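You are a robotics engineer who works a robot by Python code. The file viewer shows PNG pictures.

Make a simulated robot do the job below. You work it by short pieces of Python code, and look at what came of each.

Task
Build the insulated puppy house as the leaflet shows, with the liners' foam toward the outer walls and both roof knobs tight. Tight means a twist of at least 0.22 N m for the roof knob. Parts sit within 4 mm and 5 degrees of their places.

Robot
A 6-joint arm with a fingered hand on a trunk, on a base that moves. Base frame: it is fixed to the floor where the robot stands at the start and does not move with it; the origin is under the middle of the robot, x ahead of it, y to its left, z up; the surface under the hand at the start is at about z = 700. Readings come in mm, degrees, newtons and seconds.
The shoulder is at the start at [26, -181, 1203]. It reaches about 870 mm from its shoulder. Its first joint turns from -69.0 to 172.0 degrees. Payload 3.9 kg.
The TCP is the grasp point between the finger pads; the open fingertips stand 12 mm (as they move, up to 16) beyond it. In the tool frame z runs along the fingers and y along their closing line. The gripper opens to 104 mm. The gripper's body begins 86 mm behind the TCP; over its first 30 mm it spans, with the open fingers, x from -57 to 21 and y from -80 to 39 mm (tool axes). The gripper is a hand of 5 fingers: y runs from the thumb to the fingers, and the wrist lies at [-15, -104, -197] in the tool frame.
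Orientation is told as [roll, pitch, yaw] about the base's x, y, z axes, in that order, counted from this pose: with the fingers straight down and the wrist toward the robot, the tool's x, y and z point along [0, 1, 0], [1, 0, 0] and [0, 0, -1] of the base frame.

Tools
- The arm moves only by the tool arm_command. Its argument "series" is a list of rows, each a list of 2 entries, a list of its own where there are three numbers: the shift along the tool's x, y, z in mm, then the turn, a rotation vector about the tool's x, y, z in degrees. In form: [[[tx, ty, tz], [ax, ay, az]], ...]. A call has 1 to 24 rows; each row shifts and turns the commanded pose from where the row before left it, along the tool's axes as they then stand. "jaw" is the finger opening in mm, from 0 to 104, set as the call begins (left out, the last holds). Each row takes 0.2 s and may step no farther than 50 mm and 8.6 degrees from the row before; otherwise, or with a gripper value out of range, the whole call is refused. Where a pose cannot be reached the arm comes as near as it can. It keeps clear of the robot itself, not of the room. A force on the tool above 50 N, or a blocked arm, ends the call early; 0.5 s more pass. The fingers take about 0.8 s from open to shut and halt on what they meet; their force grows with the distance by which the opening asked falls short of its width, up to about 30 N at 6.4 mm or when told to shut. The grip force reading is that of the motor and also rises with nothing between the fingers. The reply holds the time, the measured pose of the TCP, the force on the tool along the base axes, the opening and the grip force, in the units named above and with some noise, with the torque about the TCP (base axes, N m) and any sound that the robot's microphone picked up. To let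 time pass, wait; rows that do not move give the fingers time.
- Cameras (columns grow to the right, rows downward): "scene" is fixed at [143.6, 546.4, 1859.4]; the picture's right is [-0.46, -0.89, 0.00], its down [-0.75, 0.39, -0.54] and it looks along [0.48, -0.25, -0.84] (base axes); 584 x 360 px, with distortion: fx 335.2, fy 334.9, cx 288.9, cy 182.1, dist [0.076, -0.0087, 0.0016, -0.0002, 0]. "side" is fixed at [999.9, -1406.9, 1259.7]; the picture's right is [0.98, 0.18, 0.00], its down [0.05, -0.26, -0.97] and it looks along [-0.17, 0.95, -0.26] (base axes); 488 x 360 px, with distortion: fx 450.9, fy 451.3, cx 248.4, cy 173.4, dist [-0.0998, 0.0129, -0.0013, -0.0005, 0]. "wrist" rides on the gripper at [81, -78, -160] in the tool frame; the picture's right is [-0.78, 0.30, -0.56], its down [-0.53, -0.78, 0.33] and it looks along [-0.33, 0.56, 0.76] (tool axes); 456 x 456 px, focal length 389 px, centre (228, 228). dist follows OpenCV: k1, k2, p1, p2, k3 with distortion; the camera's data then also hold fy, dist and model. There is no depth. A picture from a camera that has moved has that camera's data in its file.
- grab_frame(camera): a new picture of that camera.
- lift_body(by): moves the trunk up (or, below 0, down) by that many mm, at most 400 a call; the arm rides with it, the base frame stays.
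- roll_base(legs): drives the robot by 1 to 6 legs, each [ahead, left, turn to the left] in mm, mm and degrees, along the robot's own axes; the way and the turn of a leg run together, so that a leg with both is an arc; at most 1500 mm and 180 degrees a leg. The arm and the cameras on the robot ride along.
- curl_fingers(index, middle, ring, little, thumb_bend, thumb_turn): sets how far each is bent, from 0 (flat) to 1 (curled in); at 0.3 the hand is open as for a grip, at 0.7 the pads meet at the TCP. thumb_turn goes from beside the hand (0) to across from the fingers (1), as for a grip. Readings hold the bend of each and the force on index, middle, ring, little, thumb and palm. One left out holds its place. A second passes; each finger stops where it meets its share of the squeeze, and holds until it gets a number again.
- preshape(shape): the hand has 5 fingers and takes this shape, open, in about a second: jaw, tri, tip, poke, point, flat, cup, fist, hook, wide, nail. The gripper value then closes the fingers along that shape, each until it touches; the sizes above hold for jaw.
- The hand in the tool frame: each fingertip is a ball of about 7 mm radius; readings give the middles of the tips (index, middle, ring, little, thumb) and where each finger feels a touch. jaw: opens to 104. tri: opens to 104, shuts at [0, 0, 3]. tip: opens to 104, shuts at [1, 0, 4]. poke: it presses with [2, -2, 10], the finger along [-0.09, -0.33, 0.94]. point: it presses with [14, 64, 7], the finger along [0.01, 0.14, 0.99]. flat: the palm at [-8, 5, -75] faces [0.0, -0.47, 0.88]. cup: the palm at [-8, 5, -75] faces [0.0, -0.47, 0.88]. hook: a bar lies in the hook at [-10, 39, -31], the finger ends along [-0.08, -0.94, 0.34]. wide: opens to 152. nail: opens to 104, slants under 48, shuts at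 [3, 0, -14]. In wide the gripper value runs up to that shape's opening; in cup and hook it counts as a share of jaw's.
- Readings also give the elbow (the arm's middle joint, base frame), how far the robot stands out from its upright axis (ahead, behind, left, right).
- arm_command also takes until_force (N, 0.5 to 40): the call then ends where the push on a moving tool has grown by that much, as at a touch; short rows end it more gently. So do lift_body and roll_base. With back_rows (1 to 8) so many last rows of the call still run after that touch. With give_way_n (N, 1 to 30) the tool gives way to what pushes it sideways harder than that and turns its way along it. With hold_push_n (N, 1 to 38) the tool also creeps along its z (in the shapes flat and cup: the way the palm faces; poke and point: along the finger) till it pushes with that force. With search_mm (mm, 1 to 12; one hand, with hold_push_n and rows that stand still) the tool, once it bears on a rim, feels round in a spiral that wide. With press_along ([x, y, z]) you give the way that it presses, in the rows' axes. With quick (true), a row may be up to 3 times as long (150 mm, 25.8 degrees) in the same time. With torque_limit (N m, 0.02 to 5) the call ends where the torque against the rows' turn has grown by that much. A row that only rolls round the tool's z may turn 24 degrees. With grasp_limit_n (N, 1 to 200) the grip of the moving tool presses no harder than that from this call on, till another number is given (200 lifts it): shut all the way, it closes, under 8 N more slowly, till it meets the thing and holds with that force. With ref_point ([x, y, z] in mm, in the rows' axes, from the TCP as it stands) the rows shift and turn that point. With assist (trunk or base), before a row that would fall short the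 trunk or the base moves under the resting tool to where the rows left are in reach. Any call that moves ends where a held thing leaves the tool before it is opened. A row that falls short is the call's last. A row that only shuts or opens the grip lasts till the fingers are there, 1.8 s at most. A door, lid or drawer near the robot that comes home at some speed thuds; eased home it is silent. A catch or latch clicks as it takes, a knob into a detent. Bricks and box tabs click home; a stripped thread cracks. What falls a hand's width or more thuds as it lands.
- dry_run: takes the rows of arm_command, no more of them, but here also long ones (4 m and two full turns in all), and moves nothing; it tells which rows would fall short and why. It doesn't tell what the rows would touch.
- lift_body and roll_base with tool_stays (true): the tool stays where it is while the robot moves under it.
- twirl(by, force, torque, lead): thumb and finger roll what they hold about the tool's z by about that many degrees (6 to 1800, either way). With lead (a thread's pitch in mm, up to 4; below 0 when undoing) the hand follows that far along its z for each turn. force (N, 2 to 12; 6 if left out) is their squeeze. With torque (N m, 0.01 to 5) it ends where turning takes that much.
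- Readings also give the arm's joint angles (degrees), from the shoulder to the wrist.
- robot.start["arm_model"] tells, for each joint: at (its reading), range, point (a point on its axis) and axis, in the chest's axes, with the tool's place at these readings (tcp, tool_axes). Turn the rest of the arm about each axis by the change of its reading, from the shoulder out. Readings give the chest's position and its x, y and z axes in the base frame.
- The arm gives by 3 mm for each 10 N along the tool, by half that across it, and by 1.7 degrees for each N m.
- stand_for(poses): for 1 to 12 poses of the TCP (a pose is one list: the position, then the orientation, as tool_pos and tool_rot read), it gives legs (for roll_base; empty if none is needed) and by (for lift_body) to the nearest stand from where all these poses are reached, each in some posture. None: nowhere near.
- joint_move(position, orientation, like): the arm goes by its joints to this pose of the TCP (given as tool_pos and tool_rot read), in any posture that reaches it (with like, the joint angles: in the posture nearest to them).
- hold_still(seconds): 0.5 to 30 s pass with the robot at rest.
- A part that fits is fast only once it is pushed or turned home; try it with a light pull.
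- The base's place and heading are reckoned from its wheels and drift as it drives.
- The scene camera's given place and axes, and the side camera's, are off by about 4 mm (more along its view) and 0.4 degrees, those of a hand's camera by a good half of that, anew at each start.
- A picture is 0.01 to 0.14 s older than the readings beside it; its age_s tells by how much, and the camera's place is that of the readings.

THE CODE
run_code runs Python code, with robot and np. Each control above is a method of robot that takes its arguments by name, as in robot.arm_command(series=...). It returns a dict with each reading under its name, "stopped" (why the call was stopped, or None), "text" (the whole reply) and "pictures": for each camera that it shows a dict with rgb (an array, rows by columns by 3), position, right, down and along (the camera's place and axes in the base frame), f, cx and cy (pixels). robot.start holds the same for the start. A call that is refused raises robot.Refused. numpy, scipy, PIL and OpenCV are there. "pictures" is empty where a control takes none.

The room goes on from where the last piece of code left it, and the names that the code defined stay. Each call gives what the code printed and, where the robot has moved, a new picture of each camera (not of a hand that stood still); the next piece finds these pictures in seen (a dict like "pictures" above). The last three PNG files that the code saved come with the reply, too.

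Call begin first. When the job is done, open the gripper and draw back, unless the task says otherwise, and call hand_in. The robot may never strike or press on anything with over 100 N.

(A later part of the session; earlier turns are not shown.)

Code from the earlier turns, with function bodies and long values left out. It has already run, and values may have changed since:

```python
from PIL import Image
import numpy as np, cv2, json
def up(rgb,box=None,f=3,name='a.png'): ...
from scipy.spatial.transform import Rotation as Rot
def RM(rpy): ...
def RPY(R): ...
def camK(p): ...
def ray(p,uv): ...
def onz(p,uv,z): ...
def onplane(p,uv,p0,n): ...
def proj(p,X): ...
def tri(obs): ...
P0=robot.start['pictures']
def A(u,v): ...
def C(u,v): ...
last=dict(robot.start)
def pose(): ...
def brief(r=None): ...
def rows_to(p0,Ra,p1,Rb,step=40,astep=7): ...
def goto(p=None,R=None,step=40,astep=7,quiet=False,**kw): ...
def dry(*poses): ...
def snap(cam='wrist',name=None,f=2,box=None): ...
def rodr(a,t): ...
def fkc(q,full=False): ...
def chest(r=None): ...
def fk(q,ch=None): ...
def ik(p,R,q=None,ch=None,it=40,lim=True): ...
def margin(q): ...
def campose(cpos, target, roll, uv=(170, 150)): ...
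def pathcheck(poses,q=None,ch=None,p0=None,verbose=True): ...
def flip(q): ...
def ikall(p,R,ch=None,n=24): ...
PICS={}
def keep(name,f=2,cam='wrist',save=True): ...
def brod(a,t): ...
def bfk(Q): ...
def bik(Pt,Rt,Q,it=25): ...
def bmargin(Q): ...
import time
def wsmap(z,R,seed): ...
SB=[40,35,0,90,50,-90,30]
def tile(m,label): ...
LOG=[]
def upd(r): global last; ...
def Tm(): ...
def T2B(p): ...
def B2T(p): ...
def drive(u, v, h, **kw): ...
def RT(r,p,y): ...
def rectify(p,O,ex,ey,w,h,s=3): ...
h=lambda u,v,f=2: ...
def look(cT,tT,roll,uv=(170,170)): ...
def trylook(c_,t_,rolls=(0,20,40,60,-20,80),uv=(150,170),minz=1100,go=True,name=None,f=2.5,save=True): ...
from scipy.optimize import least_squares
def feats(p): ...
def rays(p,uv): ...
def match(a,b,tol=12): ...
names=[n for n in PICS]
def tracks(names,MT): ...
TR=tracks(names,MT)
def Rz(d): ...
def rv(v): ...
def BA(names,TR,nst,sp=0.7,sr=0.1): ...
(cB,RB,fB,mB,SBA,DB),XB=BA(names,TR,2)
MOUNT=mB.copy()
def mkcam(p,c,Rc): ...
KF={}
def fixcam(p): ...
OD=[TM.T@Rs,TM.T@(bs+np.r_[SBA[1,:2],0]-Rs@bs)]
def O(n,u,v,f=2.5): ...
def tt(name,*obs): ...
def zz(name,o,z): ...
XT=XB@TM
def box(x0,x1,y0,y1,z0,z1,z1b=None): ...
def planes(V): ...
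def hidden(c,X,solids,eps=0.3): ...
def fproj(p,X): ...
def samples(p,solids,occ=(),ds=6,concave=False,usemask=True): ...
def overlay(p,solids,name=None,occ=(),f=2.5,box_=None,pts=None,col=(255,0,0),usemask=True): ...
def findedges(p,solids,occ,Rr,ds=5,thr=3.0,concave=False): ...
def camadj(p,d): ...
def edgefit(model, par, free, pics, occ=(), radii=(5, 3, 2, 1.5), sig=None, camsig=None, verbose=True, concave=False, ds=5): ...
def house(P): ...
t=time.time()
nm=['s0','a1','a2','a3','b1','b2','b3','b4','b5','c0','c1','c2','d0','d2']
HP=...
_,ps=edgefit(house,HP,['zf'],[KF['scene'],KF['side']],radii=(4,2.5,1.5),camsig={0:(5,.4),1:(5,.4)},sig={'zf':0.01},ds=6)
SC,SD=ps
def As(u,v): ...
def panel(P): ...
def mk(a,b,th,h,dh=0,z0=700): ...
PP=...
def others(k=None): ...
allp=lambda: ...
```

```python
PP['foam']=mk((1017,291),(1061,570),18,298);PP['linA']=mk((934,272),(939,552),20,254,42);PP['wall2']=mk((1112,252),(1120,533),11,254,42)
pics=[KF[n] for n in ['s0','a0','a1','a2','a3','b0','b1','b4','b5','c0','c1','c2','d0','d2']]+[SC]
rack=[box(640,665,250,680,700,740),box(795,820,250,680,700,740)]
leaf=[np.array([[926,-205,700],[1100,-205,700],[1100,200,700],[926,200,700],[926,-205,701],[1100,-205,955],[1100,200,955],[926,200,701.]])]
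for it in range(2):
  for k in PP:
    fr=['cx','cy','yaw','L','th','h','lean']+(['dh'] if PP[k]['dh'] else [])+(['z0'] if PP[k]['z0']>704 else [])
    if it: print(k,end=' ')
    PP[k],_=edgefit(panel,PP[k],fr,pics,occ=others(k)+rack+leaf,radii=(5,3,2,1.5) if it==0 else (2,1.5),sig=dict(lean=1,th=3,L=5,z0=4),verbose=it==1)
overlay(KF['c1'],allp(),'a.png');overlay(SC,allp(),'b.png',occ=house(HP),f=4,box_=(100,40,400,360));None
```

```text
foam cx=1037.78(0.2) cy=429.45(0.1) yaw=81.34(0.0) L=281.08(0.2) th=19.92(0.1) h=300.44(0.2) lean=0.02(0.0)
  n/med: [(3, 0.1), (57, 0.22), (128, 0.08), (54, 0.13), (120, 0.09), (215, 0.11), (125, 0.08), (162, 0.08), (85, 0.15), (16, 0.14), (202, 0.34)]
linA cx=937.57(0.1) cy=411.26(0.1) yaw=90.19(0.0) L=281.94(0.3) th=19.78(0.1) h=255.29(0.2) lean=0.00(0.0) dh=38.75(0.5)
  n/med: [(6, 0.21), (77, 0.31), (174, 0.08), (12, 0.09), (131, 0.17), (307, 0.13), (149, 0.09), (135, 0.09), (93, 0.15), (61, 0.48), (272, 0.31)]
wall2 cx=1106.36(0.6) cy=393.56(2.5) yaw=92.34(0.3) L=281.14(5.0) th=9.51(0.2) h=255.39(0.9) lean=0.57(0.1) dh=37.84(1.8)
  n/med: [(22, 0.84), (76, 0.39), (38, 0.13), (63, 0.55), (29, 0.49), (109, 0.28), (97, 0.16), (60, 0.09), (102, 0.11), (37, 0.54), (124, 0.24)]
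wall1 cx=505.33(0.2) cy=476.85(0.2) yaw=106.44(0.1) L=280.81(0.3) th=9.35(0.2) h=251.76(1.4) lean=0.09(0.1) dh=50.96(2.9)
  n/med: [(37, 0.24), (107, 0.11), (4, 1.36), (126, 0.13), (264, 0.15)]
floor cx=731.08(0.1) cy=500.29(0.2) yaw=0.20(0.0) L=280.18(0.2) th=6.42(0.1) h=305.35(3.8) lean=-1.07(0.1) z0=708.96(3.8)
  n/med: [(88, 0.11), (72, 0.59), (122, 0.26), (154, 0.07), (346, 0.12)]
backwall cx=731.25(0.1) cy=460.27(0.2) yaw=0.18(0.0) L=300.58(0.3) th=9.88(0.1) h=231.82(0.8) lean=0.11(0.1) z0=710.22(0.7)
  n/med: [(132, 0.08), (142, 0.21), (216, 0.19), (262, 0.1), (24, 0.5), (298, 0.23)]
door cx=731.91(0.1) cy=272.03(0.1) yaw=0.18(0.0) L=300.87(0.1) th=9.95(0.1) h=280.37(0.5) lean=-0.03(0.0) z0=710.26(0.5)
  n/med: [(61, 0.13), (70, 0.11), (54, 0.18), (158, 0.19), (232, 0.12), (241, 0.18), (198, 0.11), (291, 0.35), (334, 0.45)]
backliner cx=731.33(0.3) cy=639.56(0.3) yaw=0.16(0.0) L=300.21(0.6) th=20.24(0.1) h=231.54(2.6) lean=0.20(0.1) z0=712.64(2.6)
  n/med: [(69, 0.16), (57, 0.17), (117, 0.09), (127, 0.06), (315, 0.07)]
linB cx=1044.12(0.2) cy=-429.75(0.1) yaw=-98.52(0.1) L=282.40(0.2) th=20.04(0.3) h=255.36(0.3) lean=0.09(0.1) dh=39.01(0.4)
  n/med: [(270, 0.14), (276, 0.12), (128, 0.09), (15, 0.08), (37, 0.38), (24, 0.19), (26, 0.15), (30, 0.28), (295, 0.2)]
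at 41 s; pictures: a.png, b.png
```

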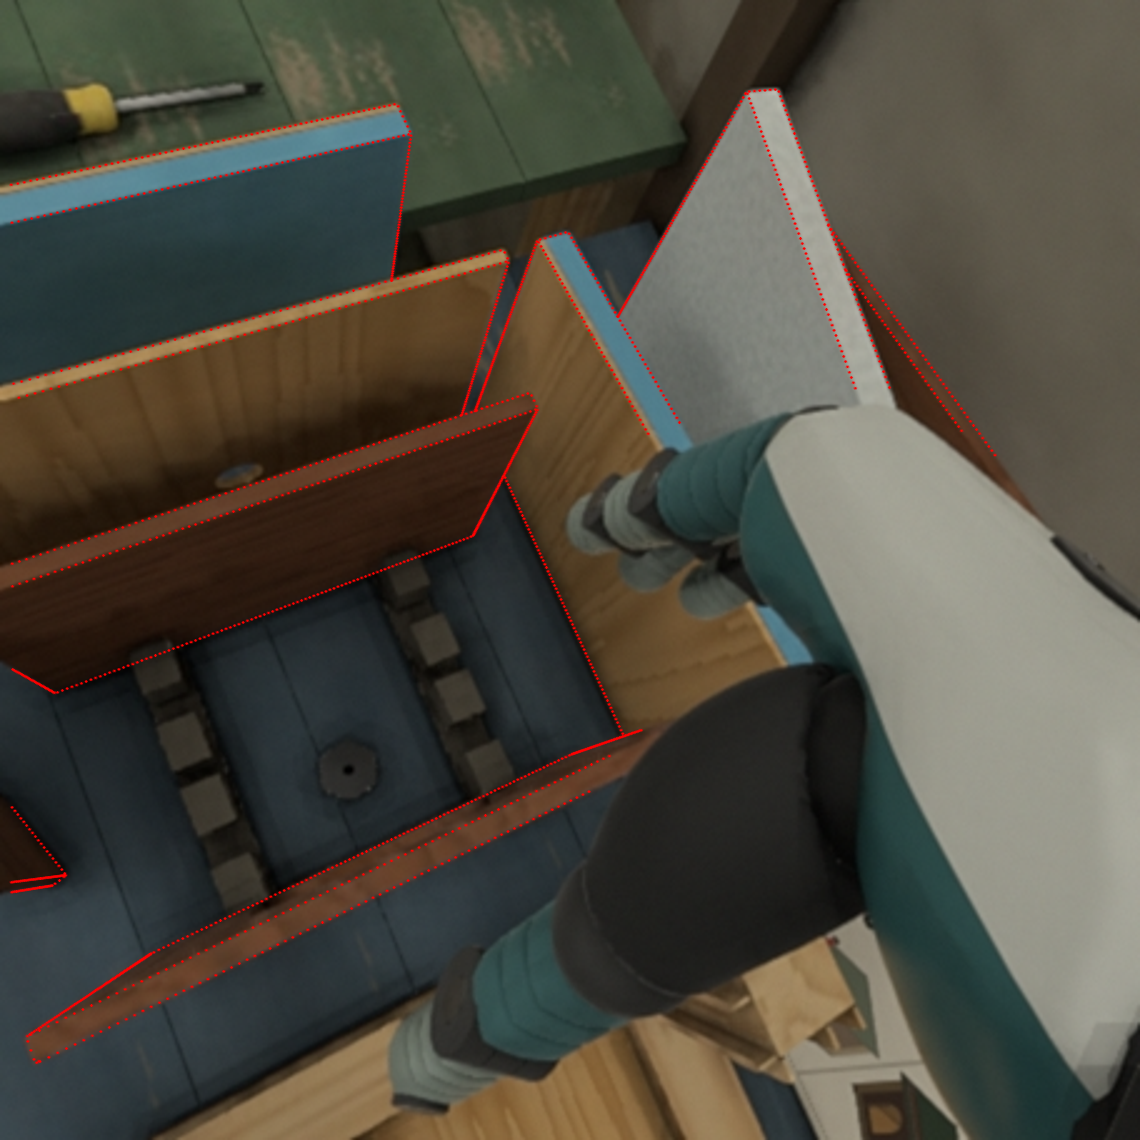

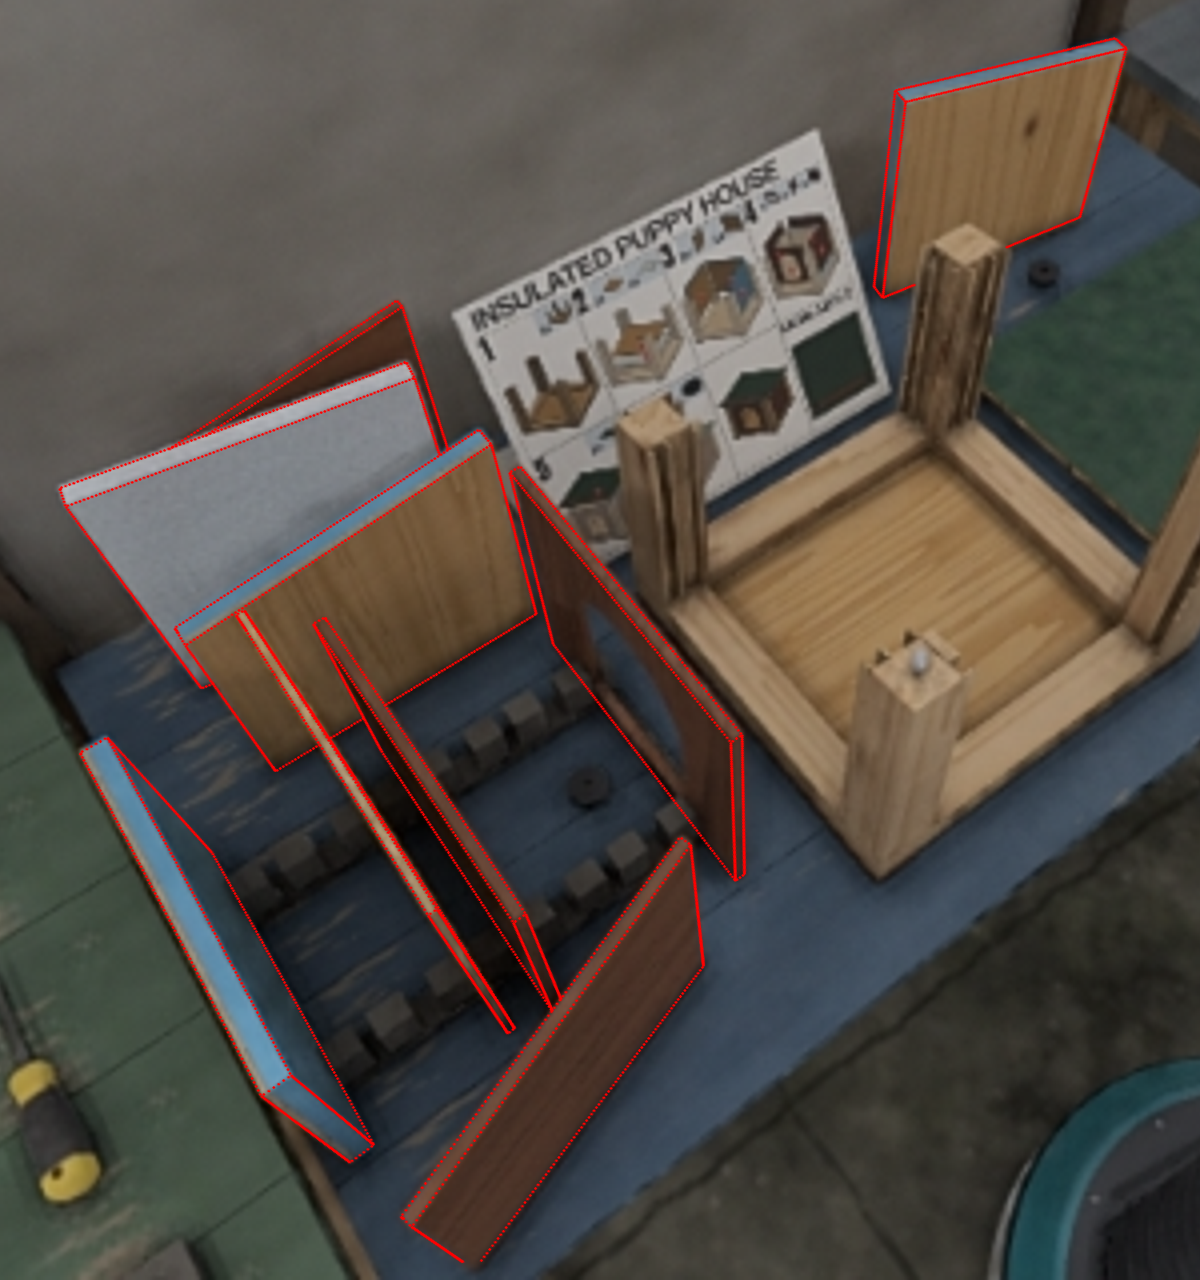

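```python
for uv in [(186,5),(250,350),(330,790),(395,1130)]: zz('table edge',O('d2',*uv),701)
for uv in [(0,338),(100,370),(130,380)]: zz('table edge',O('s0',*uv,1),701)
sdn=snap('side');scn=snap('scene')
up(sdn['rgb'],(0,0,244,360),3.5,'a.png');up(P0['side']['rgb'],(0,0,244,360),3.5,'b.png');up(scn['rgb'],(330,130,584,360),4,'c.png')
print(last['robot x, y, heading'],last['stands out'])
```

```text
table edge [434.9 502.2 701. ]
table edge [434.7 278.  701. ]
table edge [433.4  -9.  701. ]
table edge [ 434.4 -232.   701. ]
table edge [ 420.1 -219.   701. ]
table edge [ 412.1 -369.5  701. ]
table edge [ 408.7 -421.4  701. ]
[71.2, 106.6, 50.2] [424.0, 314.0, 284.0, 558.0]
at 41 s; pictures: a.png, b.png, c.png
```

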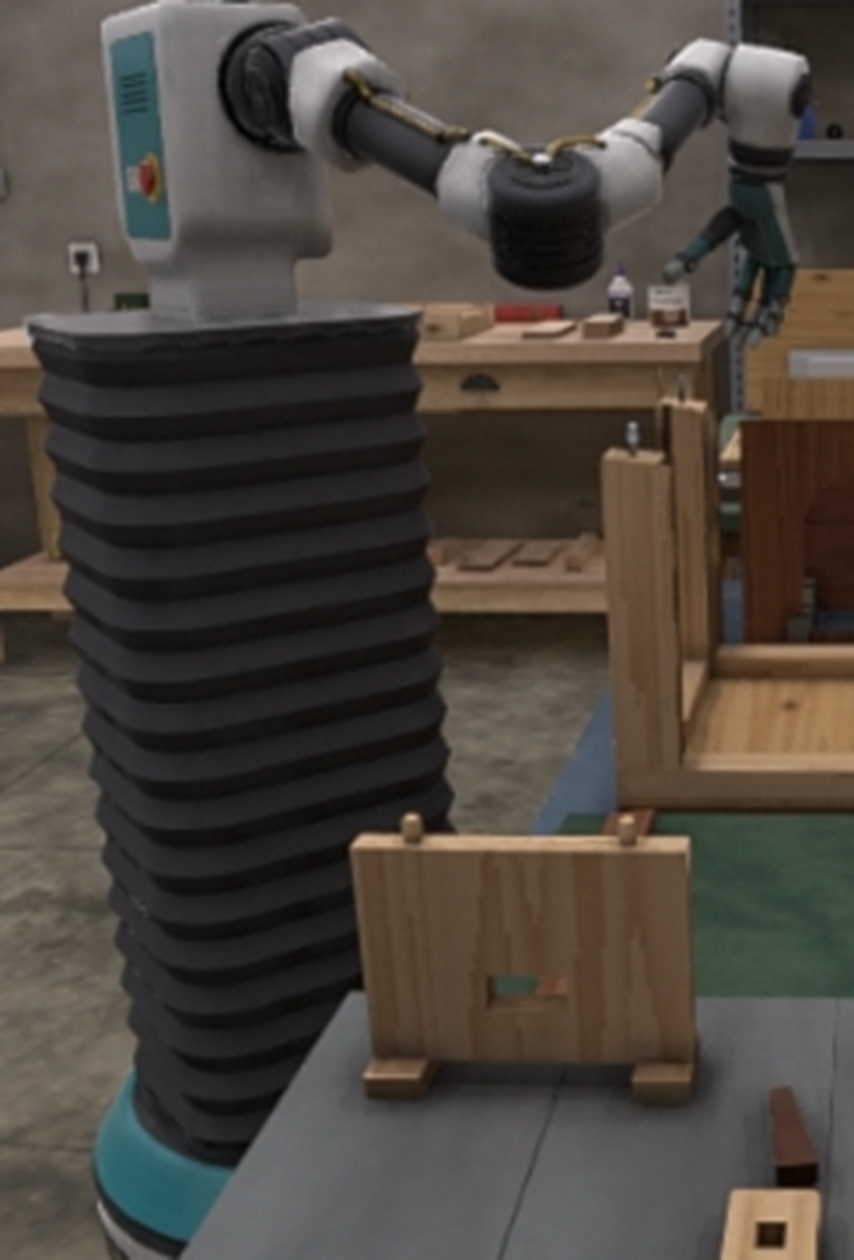

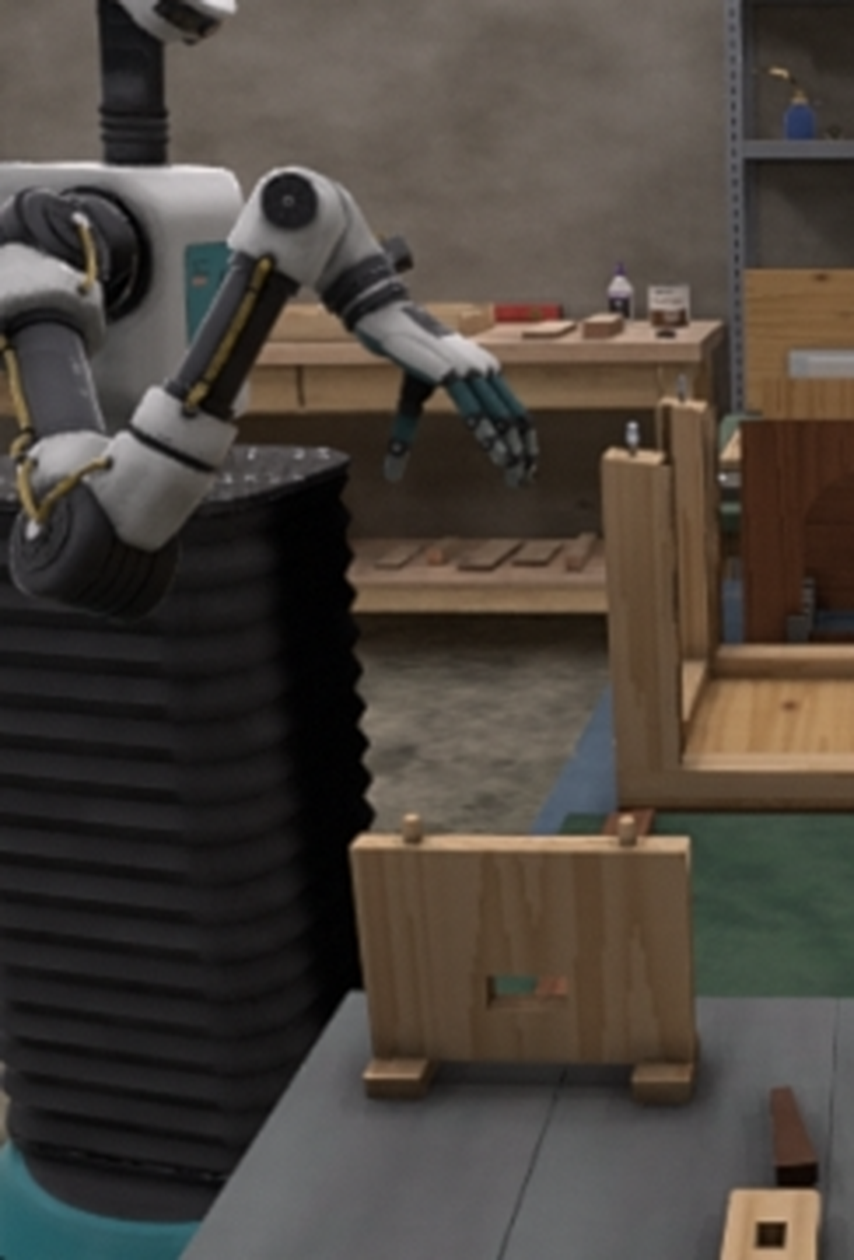

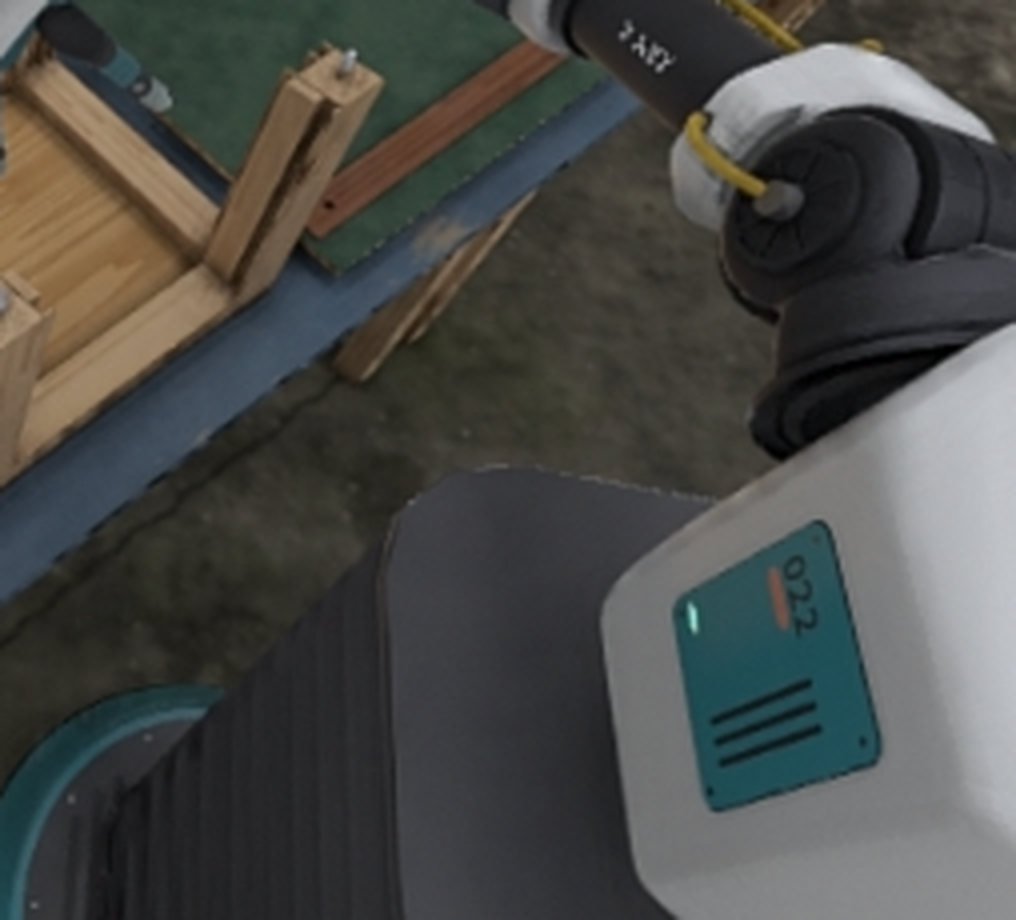

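```python
m=(XT[:,0]>1130)&(XT[:,0]<1500)&(np.abs(XT[:,1])<1000);print(np.sort(XT[m,0]))
tt('green corner',O('c1',686,138),O('c2',742,88),O('b0',422,510))
tt('blue corner',O('c1',647,222),As(60,668))
zz('blue BR',As(1125,125),701);zz('blue R',As(1225,195),701);zz('blue BR',O('s0',297,137,1),701);zz('blue FR',O('s0',333,402,1),701)
zz('leg',As(1275,738),0)
tt('grey tab',As(1120,50),O('a0',232,299,1),O('s0',327,118,1))
tt('beam',O('c1',745,0),O('c0',553,0))
Q=np.array([l[0] for l in LOG]);E=[]
for l in LOG:
    Rc=np.array(l[2]).T;p,R=fk(l[0],(np.array(l[1]),Rc));E.append(np.r_[Rc.T@(p-l[3]),Rot.from_matrix(R@RM(l[4]).T).as_rotvec(degrees=True)])
print(np.array(E))
Image.fromarray(rectify(KF['s0'],[1150,-150,706],[0,-1,0],[-1,0,0],700,780,1.3)).save('a.png')
Image.fromarray(rectify(SC,[1250,850,706],[0,-1,0],[-1,0,0],1750,900,0.8)).save('b.png')
```

```text
[1138.5 1145.6 1145.8 1147.8 1150.4 1161.8 1177.1 1214.9 1215.2 1219.  1271.6]
green corner [1155.4  680.5  790.8] [1.5 1.4 1.5]
blue corner [1141.7  664.8  709.5] [1.2 1.2]
blue BR [1100.5 -731.3  701. ]
blue R [ 932.7 -735.2  701. ]
blue BR [1137.8 -715.1  701. ]
blue FR [ 466.3 -886.4  701. ]
leg [ 487.6 -657.6    0. ]
grey tab [1133.8 -722.3  808.9] [10.5 10.1  1.5]
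beam [1130.6  666.   957. ] [8.6 8.6]
[[-6.   4.2  4.7 -0.3 -0.3 -0. ]
 [-7.3  3.1  4.  -0.2 -0.3 -0. ]
 [-7.   2.2  3.1 -0.1 -0.3  0. ]
 [-7.3  2.6  4.3 -0.2 -0.4 -0.1]
 [-8.4  3.2  4.6 -0.3 -0.3 -0.1]
 [-9.1  3.9  4.   0.1 -0.4  0.1]
 [-7.6  1.7  3.   0.2 -0.3 -0.1]
 [-6.2  1.8  3.4  0.2 -0.3 -0.1]
 [-5.5  1.9  5.3  0.2 -0.4 -0.1]
 [-7.8  2.7  6.2  0.2 -0.5 -0.1]
 [-7.8  3.9  4.5  0.1 -0.4 -0. ]
 [-7.1  2.1  5.3  0.2 -0.3 -0. ]
 [-8.7  4.2  6.5  0.2 -0.4  0.1]
 [-7.6  2.6  4.   0.2 -0.3 -0. ]
 [-7.4  2.1  3.9  0.2 -0.4 -0. ]
 [-6.5  4.4  4.2  0.1 -0.4 -0.1]]
at 41 s; pictures: a.png, b.png
```

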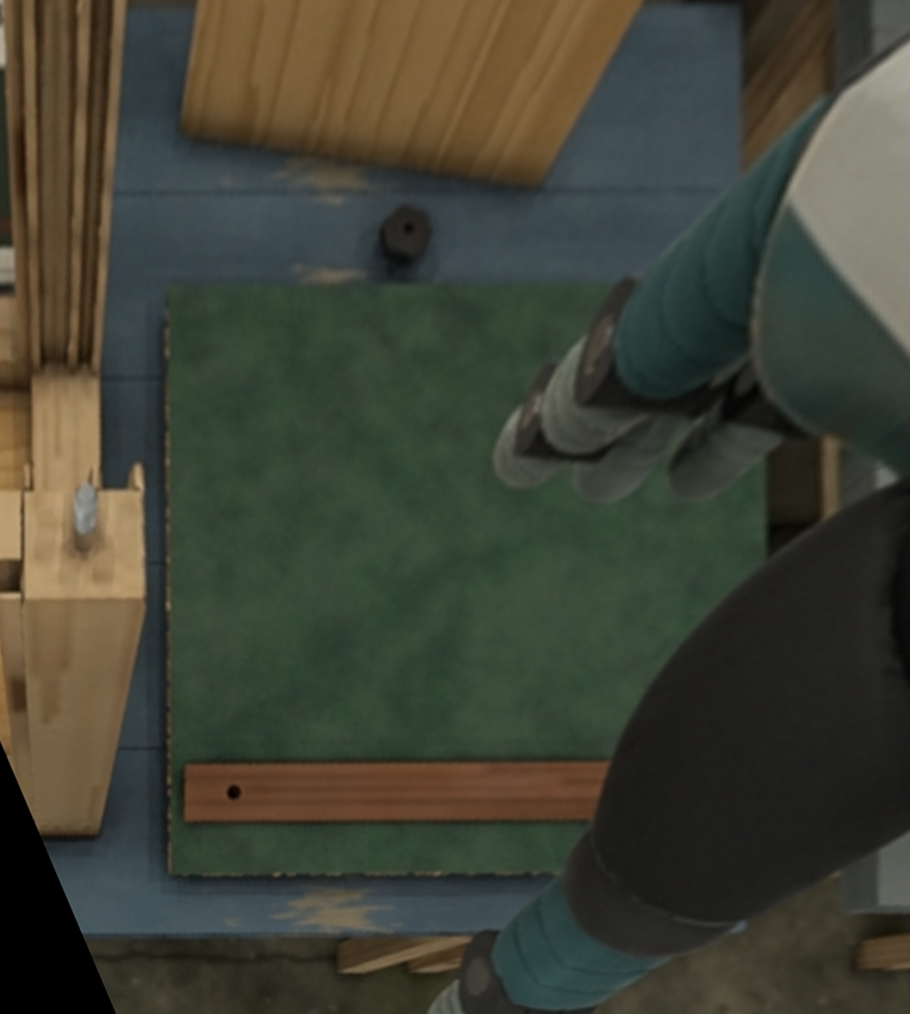

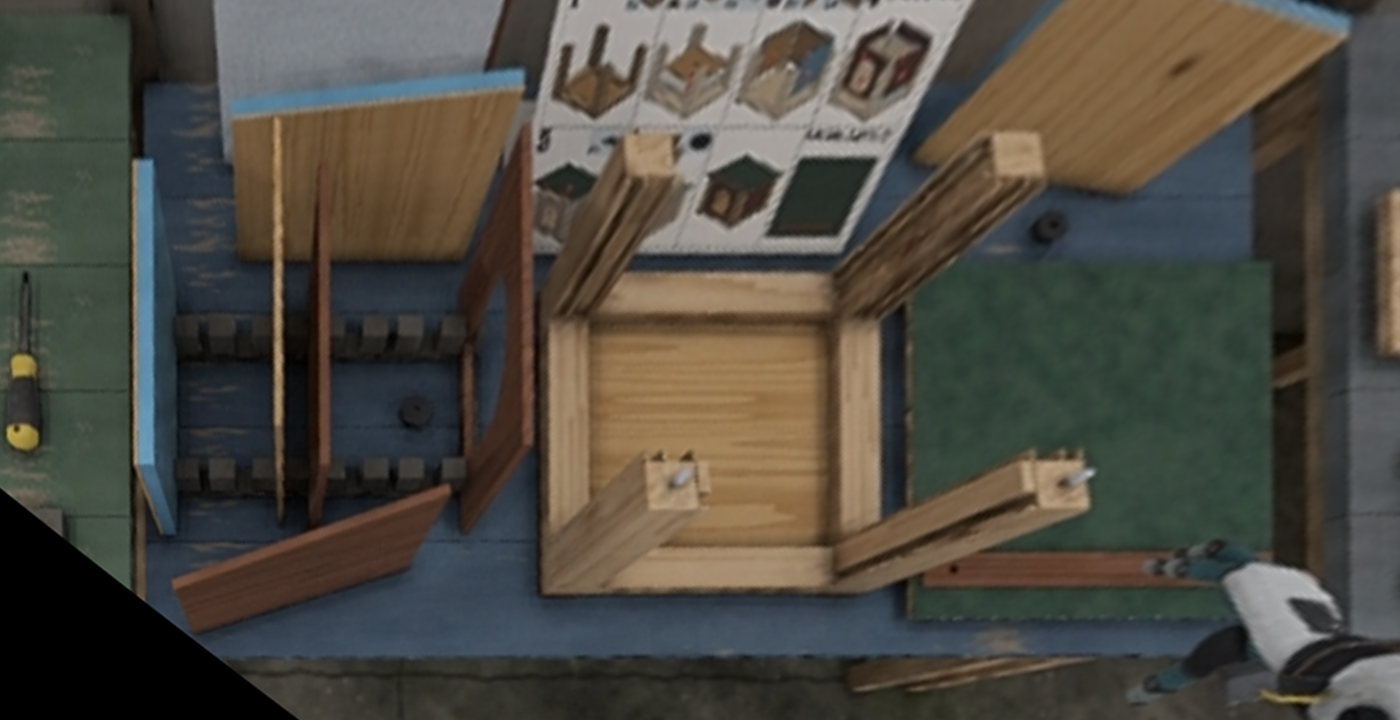

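```python
COFF=np.array([7.3,-2.9,-4.3])
def chest(r=None):
    r=r or last
    Rc=np.array(r['chest axes']).T;U,_,Vt=np.linalg.svd(Rc);Rc=U@Vt
    return np.array(r['chest position'])+Rc@COFF,Rc
def toT(p,R=None): return (OD[0]@np.array(p,float)+OD[1]) if R is None else (OD[0]@np.array(p,float)+OD[1],OD[0]@R)
def toO(p,R=None): return (OD[0].T@(np.array(p,float)-OD[1])) if R is None else (OD[0].T@(np.array(p,float)-OD[1]),OD[0].T@R)
def poseT(): return toT(*pose())
def chestT(): return toT(*chest())
def baseT():
    x,y,hd=last['robot x, y, heading'];p=toT([x,y,0]);return np.array([p[0],p[1],hd+np.degrees(np.arctan2(OD[0][1,0],OD[0][0,0]))])
def FT(): return OD[0]@np.array(last['wrist_force']),OD[0]@np.array(last['moment'])
def st():
    p,R=poseT();F,M=FT();r=last
    print('T pos',p,'rot',RPY(R),'F',F,'M',np.round(M,2).tolist(),'open',r['opening'],'grip',r['grasp_force'],'ff',r['finger forces'],'q',np.round(r['joint angles']).astype(int),'stop',r['stopped'])
    for l in r['text'].split('\n'):
        if not any(l.startswith(k) for k in ['time_s','tool_pos','tool_rot','wrist_force','moment','opening','grasp_force','shape','bend','finger forces','fingertips','joint angles','elbow','trunk travel','robot x','stands out','chest','joints allow']): print('   |',l)
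def bad(r): return bool(r['stopped']) or 'out of reach' in r['text']
def mv(p=None,R=None,step=35,astep=6,quiet=False,**kw):
    pa,Ra=poseT();p=pa if p is None else np.array(p,float);R=Ra if R is None else R
    rows=rows_to(pa,Ra,p,R,step,astep)
    for i in range(0,len(rows),24):
        r=upd(robot.arm_command(series=rows[i:i+24],**kw))
        if bad(r): break
    if not quiet or bad(r): st()
    return not bad(r)
def path(poses,step=35,astep=6,quiet=False,**kw):
    pa,Ra=poseT();rows=[]
    for p,R in poses:
        p=np.array(p,float);rows+=rows_to(pa,Ra,p,R,step,astep);pa,Ra=p,R
    for i in range(0,len(rows),24):
        r=upd(robot.arm_command(series=rows[i:i+24],**kw))
        if bad(r): break
    if not quiet or bad(r): st()
    return not bad(r)
def still(n=3,**kw):
    upd(robot.arm_command(series=[[[0,0,0],[0,0,0]]]*n,**kw));st()
def dryT(poses):
    pa,Ra=poseT();rows=[]
    for p,R in poses:
        p=np.array(p,float);rows+=rows_to(pa,Ra,p,R,4000,170);pa,Ra=p,R
    t_=robot.dry_run(series=rows)['text'].split('\n')[0];print(t_);return t_.startswith('every')
def wcam(name=None,f=2.5):
    r=robot.grab_frame(camera='wrist');p=dict(r['pictures']['wrist']);K,d,Rc0,c0=camK(p)
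    c=c0+Rc0.T@MOUNT[:3];Rc=rv(MOUNT[3:6])@Rc0
    q=mkcam(p,toT(c),Rc@OD[0].T);q.update(f=fB,cx=227.5,cy=227.5)
    if 'tool_pos' in r: upd(r) if 'joint angles' in r else None
    q['tool']=poseT()
    if name: up(q['rgb'],None,f,name)
    return q
def fcam(which,name=None,f=3,box_=None):
    p=dict(robot.grab_frame(camera=which)['pictures'][which]);q=dict(SC if which=='scene' else SD);q.pop('g',None);q['rgb']=p['rgb']
    if name: up(q['rgb'],box_,f,name)
    return q
def drive(u,v,hd,**kw):
    b=baseT();d=np.array([u,v])-b[:2];c,s=np.cos(np.radians(b[2])),np.sin(np.radians(b[2]));legs=[]
    if np.linalg.norm(d)>3: legs.append([float(c*d[0]+s*d[1]),float(-s*d[0]+c*d[1]),0.])
    dh=(hd-b[2]+180)%360-180
    if abs(dh)>0.7: legs.append([0.,0.,float(dh)])
    if legs: upd(robot.roll_base(legs=legs,**kw))
    st();print('base',baseT())
# ---- planner
CHD=[(1354.7,-23.8,0.4),(1204.8,-7.1,3.8),(900,27,10.7)]
def chest_at(S):
    S=np.atleast_2d(S);d=np.array(sorted(CHD));x=np.interp(S[:,3],d[:,0],d[:,1]);pt=np.interp(S[:,3],d[:,0],d[:,2])
    Rh=Rot.from_euler('z',S[:,2:3],degrees=True).as_matrix();Rc=Rh@Rot.from_euler('y',pt[:,None],degrees=True).as_matrix()
    return np.c_[S[:,:2],S[:,3]]+Rh[:,:,0]*x[:,None]-1.6*Rh[:,:,1]+Rc@COFF,Rc
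def obb(V):
    ex=V[1]-V[0];ex/=np.linalg.norm(ex);ey=V[3]-V[0];ey/=np.linalg.norm(ey);R=np.array([ex,ey,np.cross(ex,ey)]);L=V@R.T;return R,L.min(0),L.max(0)
def env(skip=(),roof=True):
    E={k:panel(v)[0] for k,v in PP.items() if k not in skip};cx,cy=HP['cx'],HP['cy']
    for su in(-1,1):
        for sv in(-1,1): E['post%d%d'%(su,sv)]=box(cx+su*190,cx+su*132,cy+sv*200,cy+sv*142,700,1060 if su<0 else 984)
    E['rails']=box(cx-190,cx+190,cy-200,cy+200,700,745);E['table']=box(434,1145,-722,665,600,701);E['wall']=box(1210,1400,-2000,2000,0,2500)
    E['leaf']=box(1020,1110,-205,200,700,955);E['leaf2']=box(930,1020,-205,200,700,830);E['green']=box(430,1160,680,1800,0,830);E['grey']=box(420,1200,-1800,-780,0,830);E['beam']=box(1150,1210,640,740,0,2500)
    E['stool']=box(480,700,-900,-790,800,990)
    if roof: E['roof']=box(478,932,-740,-278,700,720)
    return {k:obb(V) for k,V in E.items() if k not in skip}
def spheres(Q,c,Rc):
    p,R,pts,axs=bfk(Q);sh,el,j5,j6,j7=pts[:,1],pts[:,2],pts[:,3],pts[:,4],pts[:,5]
    w=j5+axs[:,3]*206;L=[(sh*.5+el*.5,42),(sh*.25+el*.75,52),(el+axs[:,2]*25,55),(el-axs[:,2]*25,55),(el*.5+j5*.5,52),(j5,46),(j5*.67+w*.33,32),(j5*.33+w*.67,36),(w,42),(j6,42),(j7,40)]
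    for t_,r_ in [((-15,-60,-150),36),((-18,-25,-105),40),((81,-78,-165),28),((-18,5,-70),36)]: L.append((p+R@np.array(t_,float),r_))
    X=np.stack([x for x,_ in L],1);return np.einsum('nij,nkj->nki',Rc,X)+c[:,None],np.array([r_ for _,r_ in L])
def clear(X,rad,E,who=False):
    best=np.full(len(X),1e3);nm=None
    for k,(R,lo,hi) in E.items():
        L=X@R.T;D=np.linalg.norm(np.maximum(np.maximum(lo-L,L-hi),0),axis=2)-rad;d=D.min(1)
        if who and d[0]<best[0]: nm=(k,int(D[0].argmin()))
        best=np.minimum(best,d)
    return (best,nm) if who else best
def interp(poses,step=70,astep=14):
    out=[(np.array(poses[0][0],float),poses[0][1])]
    for p,R in poses[1:]:
        pa,Ra=out[-1];p=np.array(p,float);w=Rot.from_matrix(Ra.T@R).as_rotvec(degrees=True);n=int(max(1,np.ceil(np.linalg.norm(p-pa)/step),np.ceil(np.linalg.norm(w)/astep)))
        out+=[(pa+(p-pa)*i/n,Ra@rv(w*i/n)) for i in range(1,n+1)]
    return out
def evalstands(poses,S,E,seed=SB):
    S=np.array(S,float);N=len(S);Q=np.tile(np.array(seed,float),(N,1));mg=np.full(N,99.);cl=np.full(N,999.);idx=np.arange(N);c,Rc=chest_at(S)
    for i,(p,R) in enumerate(interp(poses)):
        Qn,e=bik(np.einsum('nji,nj->ni',Rc[idx],p-c[idx]),Rc[idx].transpose(0,2,1)@R,Q[idx],it=20 if i==0 else 6)
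        m=np.minimum(bmargin(Qn),np.abs(Qn[:,5])-8);m=np.minimum(m,Qn[:,3]-20);m[e>3]=-99
        if i: m[np.abs(Qn-Q[idx]).max(1)>50]=-99
        Q[idx]=Qn;mg[idx]=np.minimum(mg[idx],m);cl[idx]=np.minimum(cl[idx],clear(*spheres(Qn,c[idx],Rc[idx]),E));idx=idx[mg[idx]>-8]
        if len(idx)==0: break
    return mg,cl,Q
def plan(poses,E,us=(-60,0,60,110,140),vs=None,hs=range(-30,121,15),zs=(1354,1280,1200),top=5,seed=SB,cmin=15):
    vm=np.mean([p[1] for p,_ in poses]);vs=vs if vs is not None else np.arange(vm-600,vm+601,60).round(-1)
    S=np.array([[u,v,h_,z] for u in us for v in vs for h_ in hs for z in zs],float);mg,cl,Q=evalstands(poses,S,E,seed)
    sc_=np.minimum(mg,25)+np.minimum(cl-cmin,0)*1+np.minimum(cl,80)*0.05;o=np.argsort(-sc_)[:top]
    for i in o: print('  stand',S[i],'margin %.0f clear %.0f'%(mg[i],cl[i]),'qend',Q[i].round())
    return S[o[0]]
def check(poses,E,verbose=False):
    c,Rc=chestT();q=np.array(last['joint angles'],float)[None];mm=99;cm=(999,None);ee=0
    for p,R in interp([poseT()]+list(poses),40,8):
        q,e=bik((Rc.T@(p-c))[None],(Rc.T@R)[None],q,it=8);cl,who=clear(*spheres(q,c[None],Rc[None]),E,True)
        mm=min(mm,bmargin(q)[0]);ee=max(ee,e[0]);cm=min(cm,(cl[0],who),key=lambda x:x[0])
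        if verbose: print(p,RPY(R),q[0].round(),round(e[0]),round(cl[0]),who)
    print('check: margin %.0f err %.1f clear %.0f %s qend'%(mm,ee,cm[0],cm[1]),q[0].round());return mm>1 and ee<3 and cm[0]>5
print(baseT(),chestT()[0],chest_at([[*baseT(),1354.7]])[0]);st()
t=time.time();Rg=RM([0,0,-8.7]);g=np.array([1038,429,981.])
for nm_,ps_ in [('grasp',[(g+[0,0,60],Rg),(g,Rg)]),('lift',[(g,Rg),(g+[0,0,310],Rg)])]:
    print(nm_);plan(ps_,env(['foam']),us=(110,140,165),zs=(1354,1280,1200,1120))
print(time.time()-t)
```

```text
[90.6 93.2 41.9] [  70.6   76.1 1352.2] [[  81.3   78.8 1350.3]]
T pos [ 568.7   66.6 1139.6] rot [19.6 31.6 56.4] F [-0.6  0.6 -0.4] M [0.02, -0.01, 0.0] open 103.6 grip 0.0 ff [0.1, 0.0, 0.0, 0.1, 0.0, 0.0] q [  17   65    0  119   90 -106   32] stop None
grasp
  stand [ 140.  610.   60. 1200.] margin 29 clear 63 qend [-16.  94.   0.  50.  83. -47.  38.]
  stand [ 140.  550.   60. 1200.] margin 33 clear 63 qend [-30. 103.   0.  55.  90. -41.  50.]
  stand [ 165.  370.   75. 1354.] margin 29 clear 63 qend [  7.  65.   0.  49.  34. -57.  59.]
  stand [ 140.  310.   75. 1120.] margin 28 clear 63 qend [-21. 108.   0.  55.  86. -57.  62.]
  stand [ 140.  490.   60. 1120.] margin 30 clear 63 qend [-23. 111.   0.  58.  94. -50.  51.]
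lift
  stand [ 165.  550.   60. 1354.] margin 22 clear 63 qend [ 74.  62.   0.  42.   7. -88.  14.]
  stand [ 165.  490.   60. 1354.] margin 21 clear 63 qend [ 77.  56.   0.  41.   1. -88.  18.]
  stand [ 165.  310.   75. 1354.] margin 15 clear 63 qend [ 80.  57.   0.  35.  -9. -87.  28.]
  stand [ 165.  430.   60. 1354.] margin 13 clear 63 qend [ 82.  48.   0.  36.  -7. -86.  21.]
  stand [ 165.  490.   60. 1280.] margin -2 clear 63 qend [108.  50.   0.  18. -22. -82.  12.]
0.9525079727172852
at 41 s; pictures: none, as the robot has not moved
```

```python
for l in LOG[::3]: print(l[1],round(np.degrees(np.arcsin(l[2][0][2])),1))
def HW(x,y,z): return Rz(HP['yaw'])@np.array([x,y,z],float)+[HP['cx'],HP['cy'],0]
def hinge(phi,phih,yp,zp,D,th,xo=0):
    # board pivot (lower corner) at house y=yp,height zp; D from bottom edge to the grip; returns TCP pose
    s,c=np.sin(np.radians(phi)),np.cos(np.radians(phi))
    return HW(xo,yp-D*s+th/2*c,zp+D*c+th/2*s),RM([0,-phih,90+HP['yaw']])
Rg=RM([0,0,-8.7]);g=np.array([1038,429,981.])
E=env(['foam'])
print('pick');plan([(g+[0,0,60],Rg),(g,Rg),(g+[0,0,290],Rg),(g+[-50,0,310],Rg)],E,us=(140,160),zs=(1354,),vs=range(200,700,30),hs=range(40,100,5))
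pl=[hinge(0,0,30,1005,281,20),hinge(15,15,80,800,281,20),hinge(45,45,130,722,281,20),hinge(81,50,147,720,281,20)]
print('place');plan(pl,E,us=(0,60,110,140,160),zs=(1354,1280,1200))
print('place low');plan(pl[1:],E,us=(0,60,110,140,160),zs=(1354,1280,1200))
print('turn+place');plan([(np.array([900,0,1290.]),Rg)]+pl,E,us=(0,60,110,140,160),zs=(1354,1280,1200))
```

```text
[-18.8, -3.0, 1355.7] -0.4
[-19.9, -2.0, 1354.8] -0.4
[47.9, 82.1, 1354.1] 0.1
[46.8, 82.2, 1355.5] 0.1
[46.0, 85.4, 1356.4] 0.0
[47.0, 83.0, 1356.5] 0.2
pick
  stand [ 160.  500.   60. 1354.] margin 16 clear 63 qend [ 47.  70.   0.  70.  29. -99.  35.]
  stand [ 160.  440.   65. 1354.] margin 15 clear 63 qend [  43.   73.    0.   72.   31. -100.   41.]
  stand [ 160.  470.   60. 1354.] margin 14 clear 63 qend [  55.   62.    0.   67.   18. -101.   31.]
  stand [ 160.  380.   70. 1354.] margin 14 clear 63 qend [  43.   73.    0.   71.   28. -101.   44.]
  stand [ 160.  350.   70. 1354.] margin 12 clear 63 qend [  56.   63.    0.   65.   13. -102.   37.]
place
  stand [ 110. -420.   60. 1280.] margin 11 clear 24 qend [  23.   34.    0.   34.  137.  -64. -118.]
  stand [ 160. -480.   60. 1280.] margin 11 clear 24 qend [  17.   29.    0.   51.  132.  -51. -113.]
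  stand [ 160. -420.   45. 1280.] margin 9 clear 24 qend [  25.   19.    0.   46.  116.  -60. -109.]
  stand [ 140. -420.   60. 1280.] margin 6 clear 24 qend [  12.   34.    0.   50.  140.  -55. -115.]
  stand [ 160. -540.   75. 1280.] margin 5 clear 24 qend [  10.   38.    0.   48.  153.  -46. -122.]
place low
  stand [ 160. -560.   60. 1200.] margin 27 clear 24 qend [ 20.  26.   0.  70. 111. -39. -88.]
  stand [ 140. -560.   60. 1200.] margin 29 clear 24 qend [ 24.  27.   0.  64. 114. -41. -91.]
  stand [ 160. -500.   60. 1280.] margin 27 clear 24 qend [  21.   27.    0.   47.  130.  -51. -113.]
  stand [ 110. -500.   60. 1200.] margin 30 clear 24 qend [ 19.  34.   0.  63. 125. -45. -96.]
  stand [ 160. -440.   60. 1280.] margin 25 clear 24 qend [  10.   32.    0.   56.  138.  -51. -114.]
turn+place
  stand [ 160.  190.    0. 1354.] margin -8 clear 183 qend [  71.    7.    0.   76.   46. -123.  -37.]
  stand [ 140.  310.   15. 1280.] margin -8 clear 163 qend [  83.   37.    0.   65.   51. -123.  -36.]
  stand [  60.   70.   45. 1280.] margin -8 clear 119 qend [  67.   62.    0.   86.   90. -123.  -26.]
  stand [ 140.  -50.   45. 1280.] margin -8 clear 112 qend [  72.   31.    0.   89.   19. -123.    7.]
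  stand [ 140.   70.   15. 1280.] margin -8 clear 135 qend [  79.    8.    0.   78.   33. -123.  -19.]
at 41 s; pictures: none, as the robot has not moved
```

```python
def fkT(q): return fk(q,chestT())
def jposes(q,n=None):
    qa=np.array(last['joint angles'],float);q=np.array(q,float);n=n or int(max(2,np.abs(q-qa).max()/8))
    return [fkT(qa+(q-qa)*s) for s in np.linspace(0,1,n+1)[1:]]
def jgo(q,E,**kw):
    ps=jposes(q)
    if check(ps,E): return path(ps,**kw)
    print('not moved');return False
QC=[47,62,0,78,29,-95,30]
print(fkT(QC)[0],RPY(fkT(QC)[1]))
if jgo(QC,env()): drive(120,490,60)
```

```text
[ 867.3 -126.5 1287.9] [  2.1  -4.7 -10.9]
check: margin 10 err 0.0 clear 100 ('post-1-1', 3) qend [ 47.  62.   0.  78.  29. -95.  30.]
T pos [ 866.5 -126.9 1287.3] rot [  2.   -4.7 -10.5] F [-0.1 -0.2  0.4] M [0.01, 0.01, -0.03] open 103.6 grip 0.0 ff [0.0, 0.1, 0.1, 0.0, 0.0, 0.0] q [ 45  64   0  80  31 -94  32] stop None
T pos [ 924.7  510.  1284.4] rot [ 1.9 -4.6  6.5] F [ 0.1  0.1 -0.2] M [0.01, -0.03, 0.0] open 103.6 grip 0.1 ff [0.1, 0.0, 0.1, 0.1, 0.0, 0.0] q [ 45  64   0  81  31 -95  32] stop None
base [114.4 494.9  59.2]
at 49 s; pictures: scene, wrist, side
```

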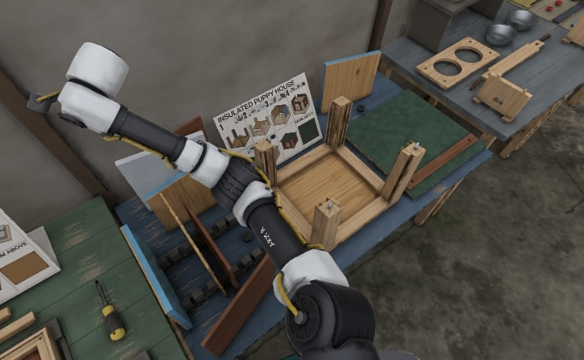

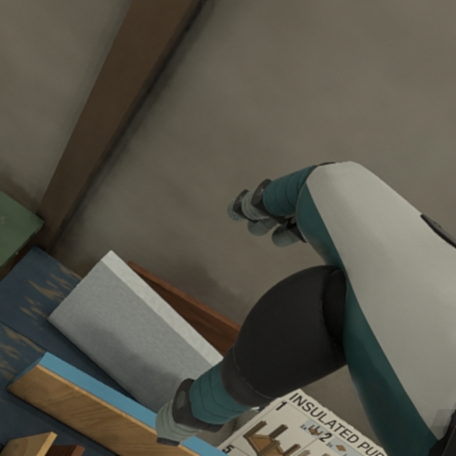

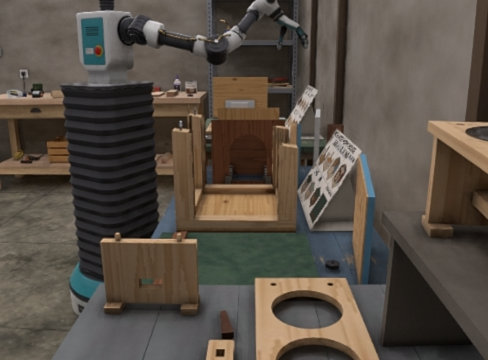

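```python
MP=[];MD=[]
for t_,g_ in enumerate(TR):
    X=XT[t_];cs=np.array([KF[names[a]]['position'] for a,_ in g_]);v=X-cs;v/=np.linalg.norm(v,axis=1,keepdims=True)
    er=max(np.linalg.norm(fproj(KF[names[a]],X[None])[0]-PICS[names[a]]['kp'][k]) for a,k in g_)
    if (v@v.T).min()<np.cos(np.radians(8)) and er<0.7 and X[2]>690:
        for a,k in g_: MP.append(X);MD.append(PICS[names[a]]['de'][k])
MP=np.array(MP);MD=np.array(MD);print(len(MP))
def shift(p,d,b):
    R=Rz(d[2]);K,_,Rc,c=camK(p);b=np.r_[b[:2],0];return mkcam(p,R@(c-b)+b+np.r_[d[:2],0],Rc@R.T)
def applyOD(d,b):
    R=Rz(d[2]);b=np.r_[b[:2],0];OD[1]=R@(OD[1]-b)+b+np.r_[d[:2],0];OD[0]=R@OD[0]
def siftloc(pics,b,gate=30):
    obs=[]
    for p in pics:
        kp,de=feats(p);uv=fproj(p,MP);S=de@MD.T;S[np.linalg.norm(kp[:,None]-uv[None],axis=2)>gate]=-1
        j=S.argmax(1);ok=S.max(1)>0.95;obs.append((kp[ok],MP[j[ok]]))
    def res(d): return np.concatenate([(fproj(shift(p,d,b),X)-k).ravel() for p,(k,X) in zip(pics,obs)]+[d/[10,10,1.5]])
    d=np.zeros(3)
    for s_ in (8,3,1,.5): d=least_squares(res,d,loss='cauchy',f_scale=s_).x
    e=np.linalg.norm(res(d)[:-3].reshape(-1,2),axis=1);print('sift',np.round(d,2).tolist(),'n',len(e),'inl',(e<1.2).sum());return d,(e<1.2).sum()
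PLACED={}
def statics(skip=()): return [panel(v)[0] for n,v in PP.items() if n not in skip]+house(HP)+[v for n,v in PLACED.items() if n not in skip]
def reloc(pics,skip=(),occ=(),radii=(4,2.5,1.5),usesift=True,show=None,solids=None):
    b=baseT();d=np.zeros(3)
    if usesift:
        d,n=siftloc(pics,b)
        if n<8: d=np.zeros(3)
    sol=solids or statics(skip);oc=rack+leaf+list(occ);b3=np.r_[b[:2],0]
    def model(P):
        R=Rz(P['a']);return [(V-b3-[P['x'],P['y'],0])@R+b3 for V in sol]
    q,ps=edgefit(model,dict(x=d[0],y=d[1],a=d[2]),['x','y','a'],pics,occ=oc,radii=radii,sig=dict(x=6,y=6,a=1),camsig={i:(0.5,0.07) for i in range(len(pics))},ds=8)
    d=np.array([q['x'],q['y'],q['a']]);applyOD(d,b);out=[shift(p,d,b) for p in pics];print('base',baseT())
    if show: overlay(shift(ps[-1],d,b),sol,show,occ=oc)
    return out
p1=wcam()
mv([860,400,1220],RM([10,12,15]));p2=wcam()
p1,p2=reloc([p1,p2],show='a.png');overlay(p1,statics(),'b.png',occ=leaf);None
```

```text
3513
T pos [ 914.4  488.5 1272.1] rot [ 3.3 -0.9  7.8] F [-0.9 -0.3  0.6] M [-0.01, -0.01, 0.0] open 103.6 grip 0.1 ff [0.1, 0.0, 0.0, 0.0, 0.1, 0.0] q [ 22  85   0  86  58 -82  45] stop None
   | out of reach, approached as far as the arm can: row 2 (row 2: the arm can't take that pose from this posture; short by 29.0 mm and 4.0 degrees)
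sift [-0.96, 1.98, 0.63] n 30 inl 25
x=-1.59(0.4) y=-1.56(0.9) a=0.72(0.1)
  n/med: [(351, 0.16), (411, 0.16)]
base [112.8 493.4  59.9]
at 50 s; pictures: scene, wrist, side, a.png, b.png
```

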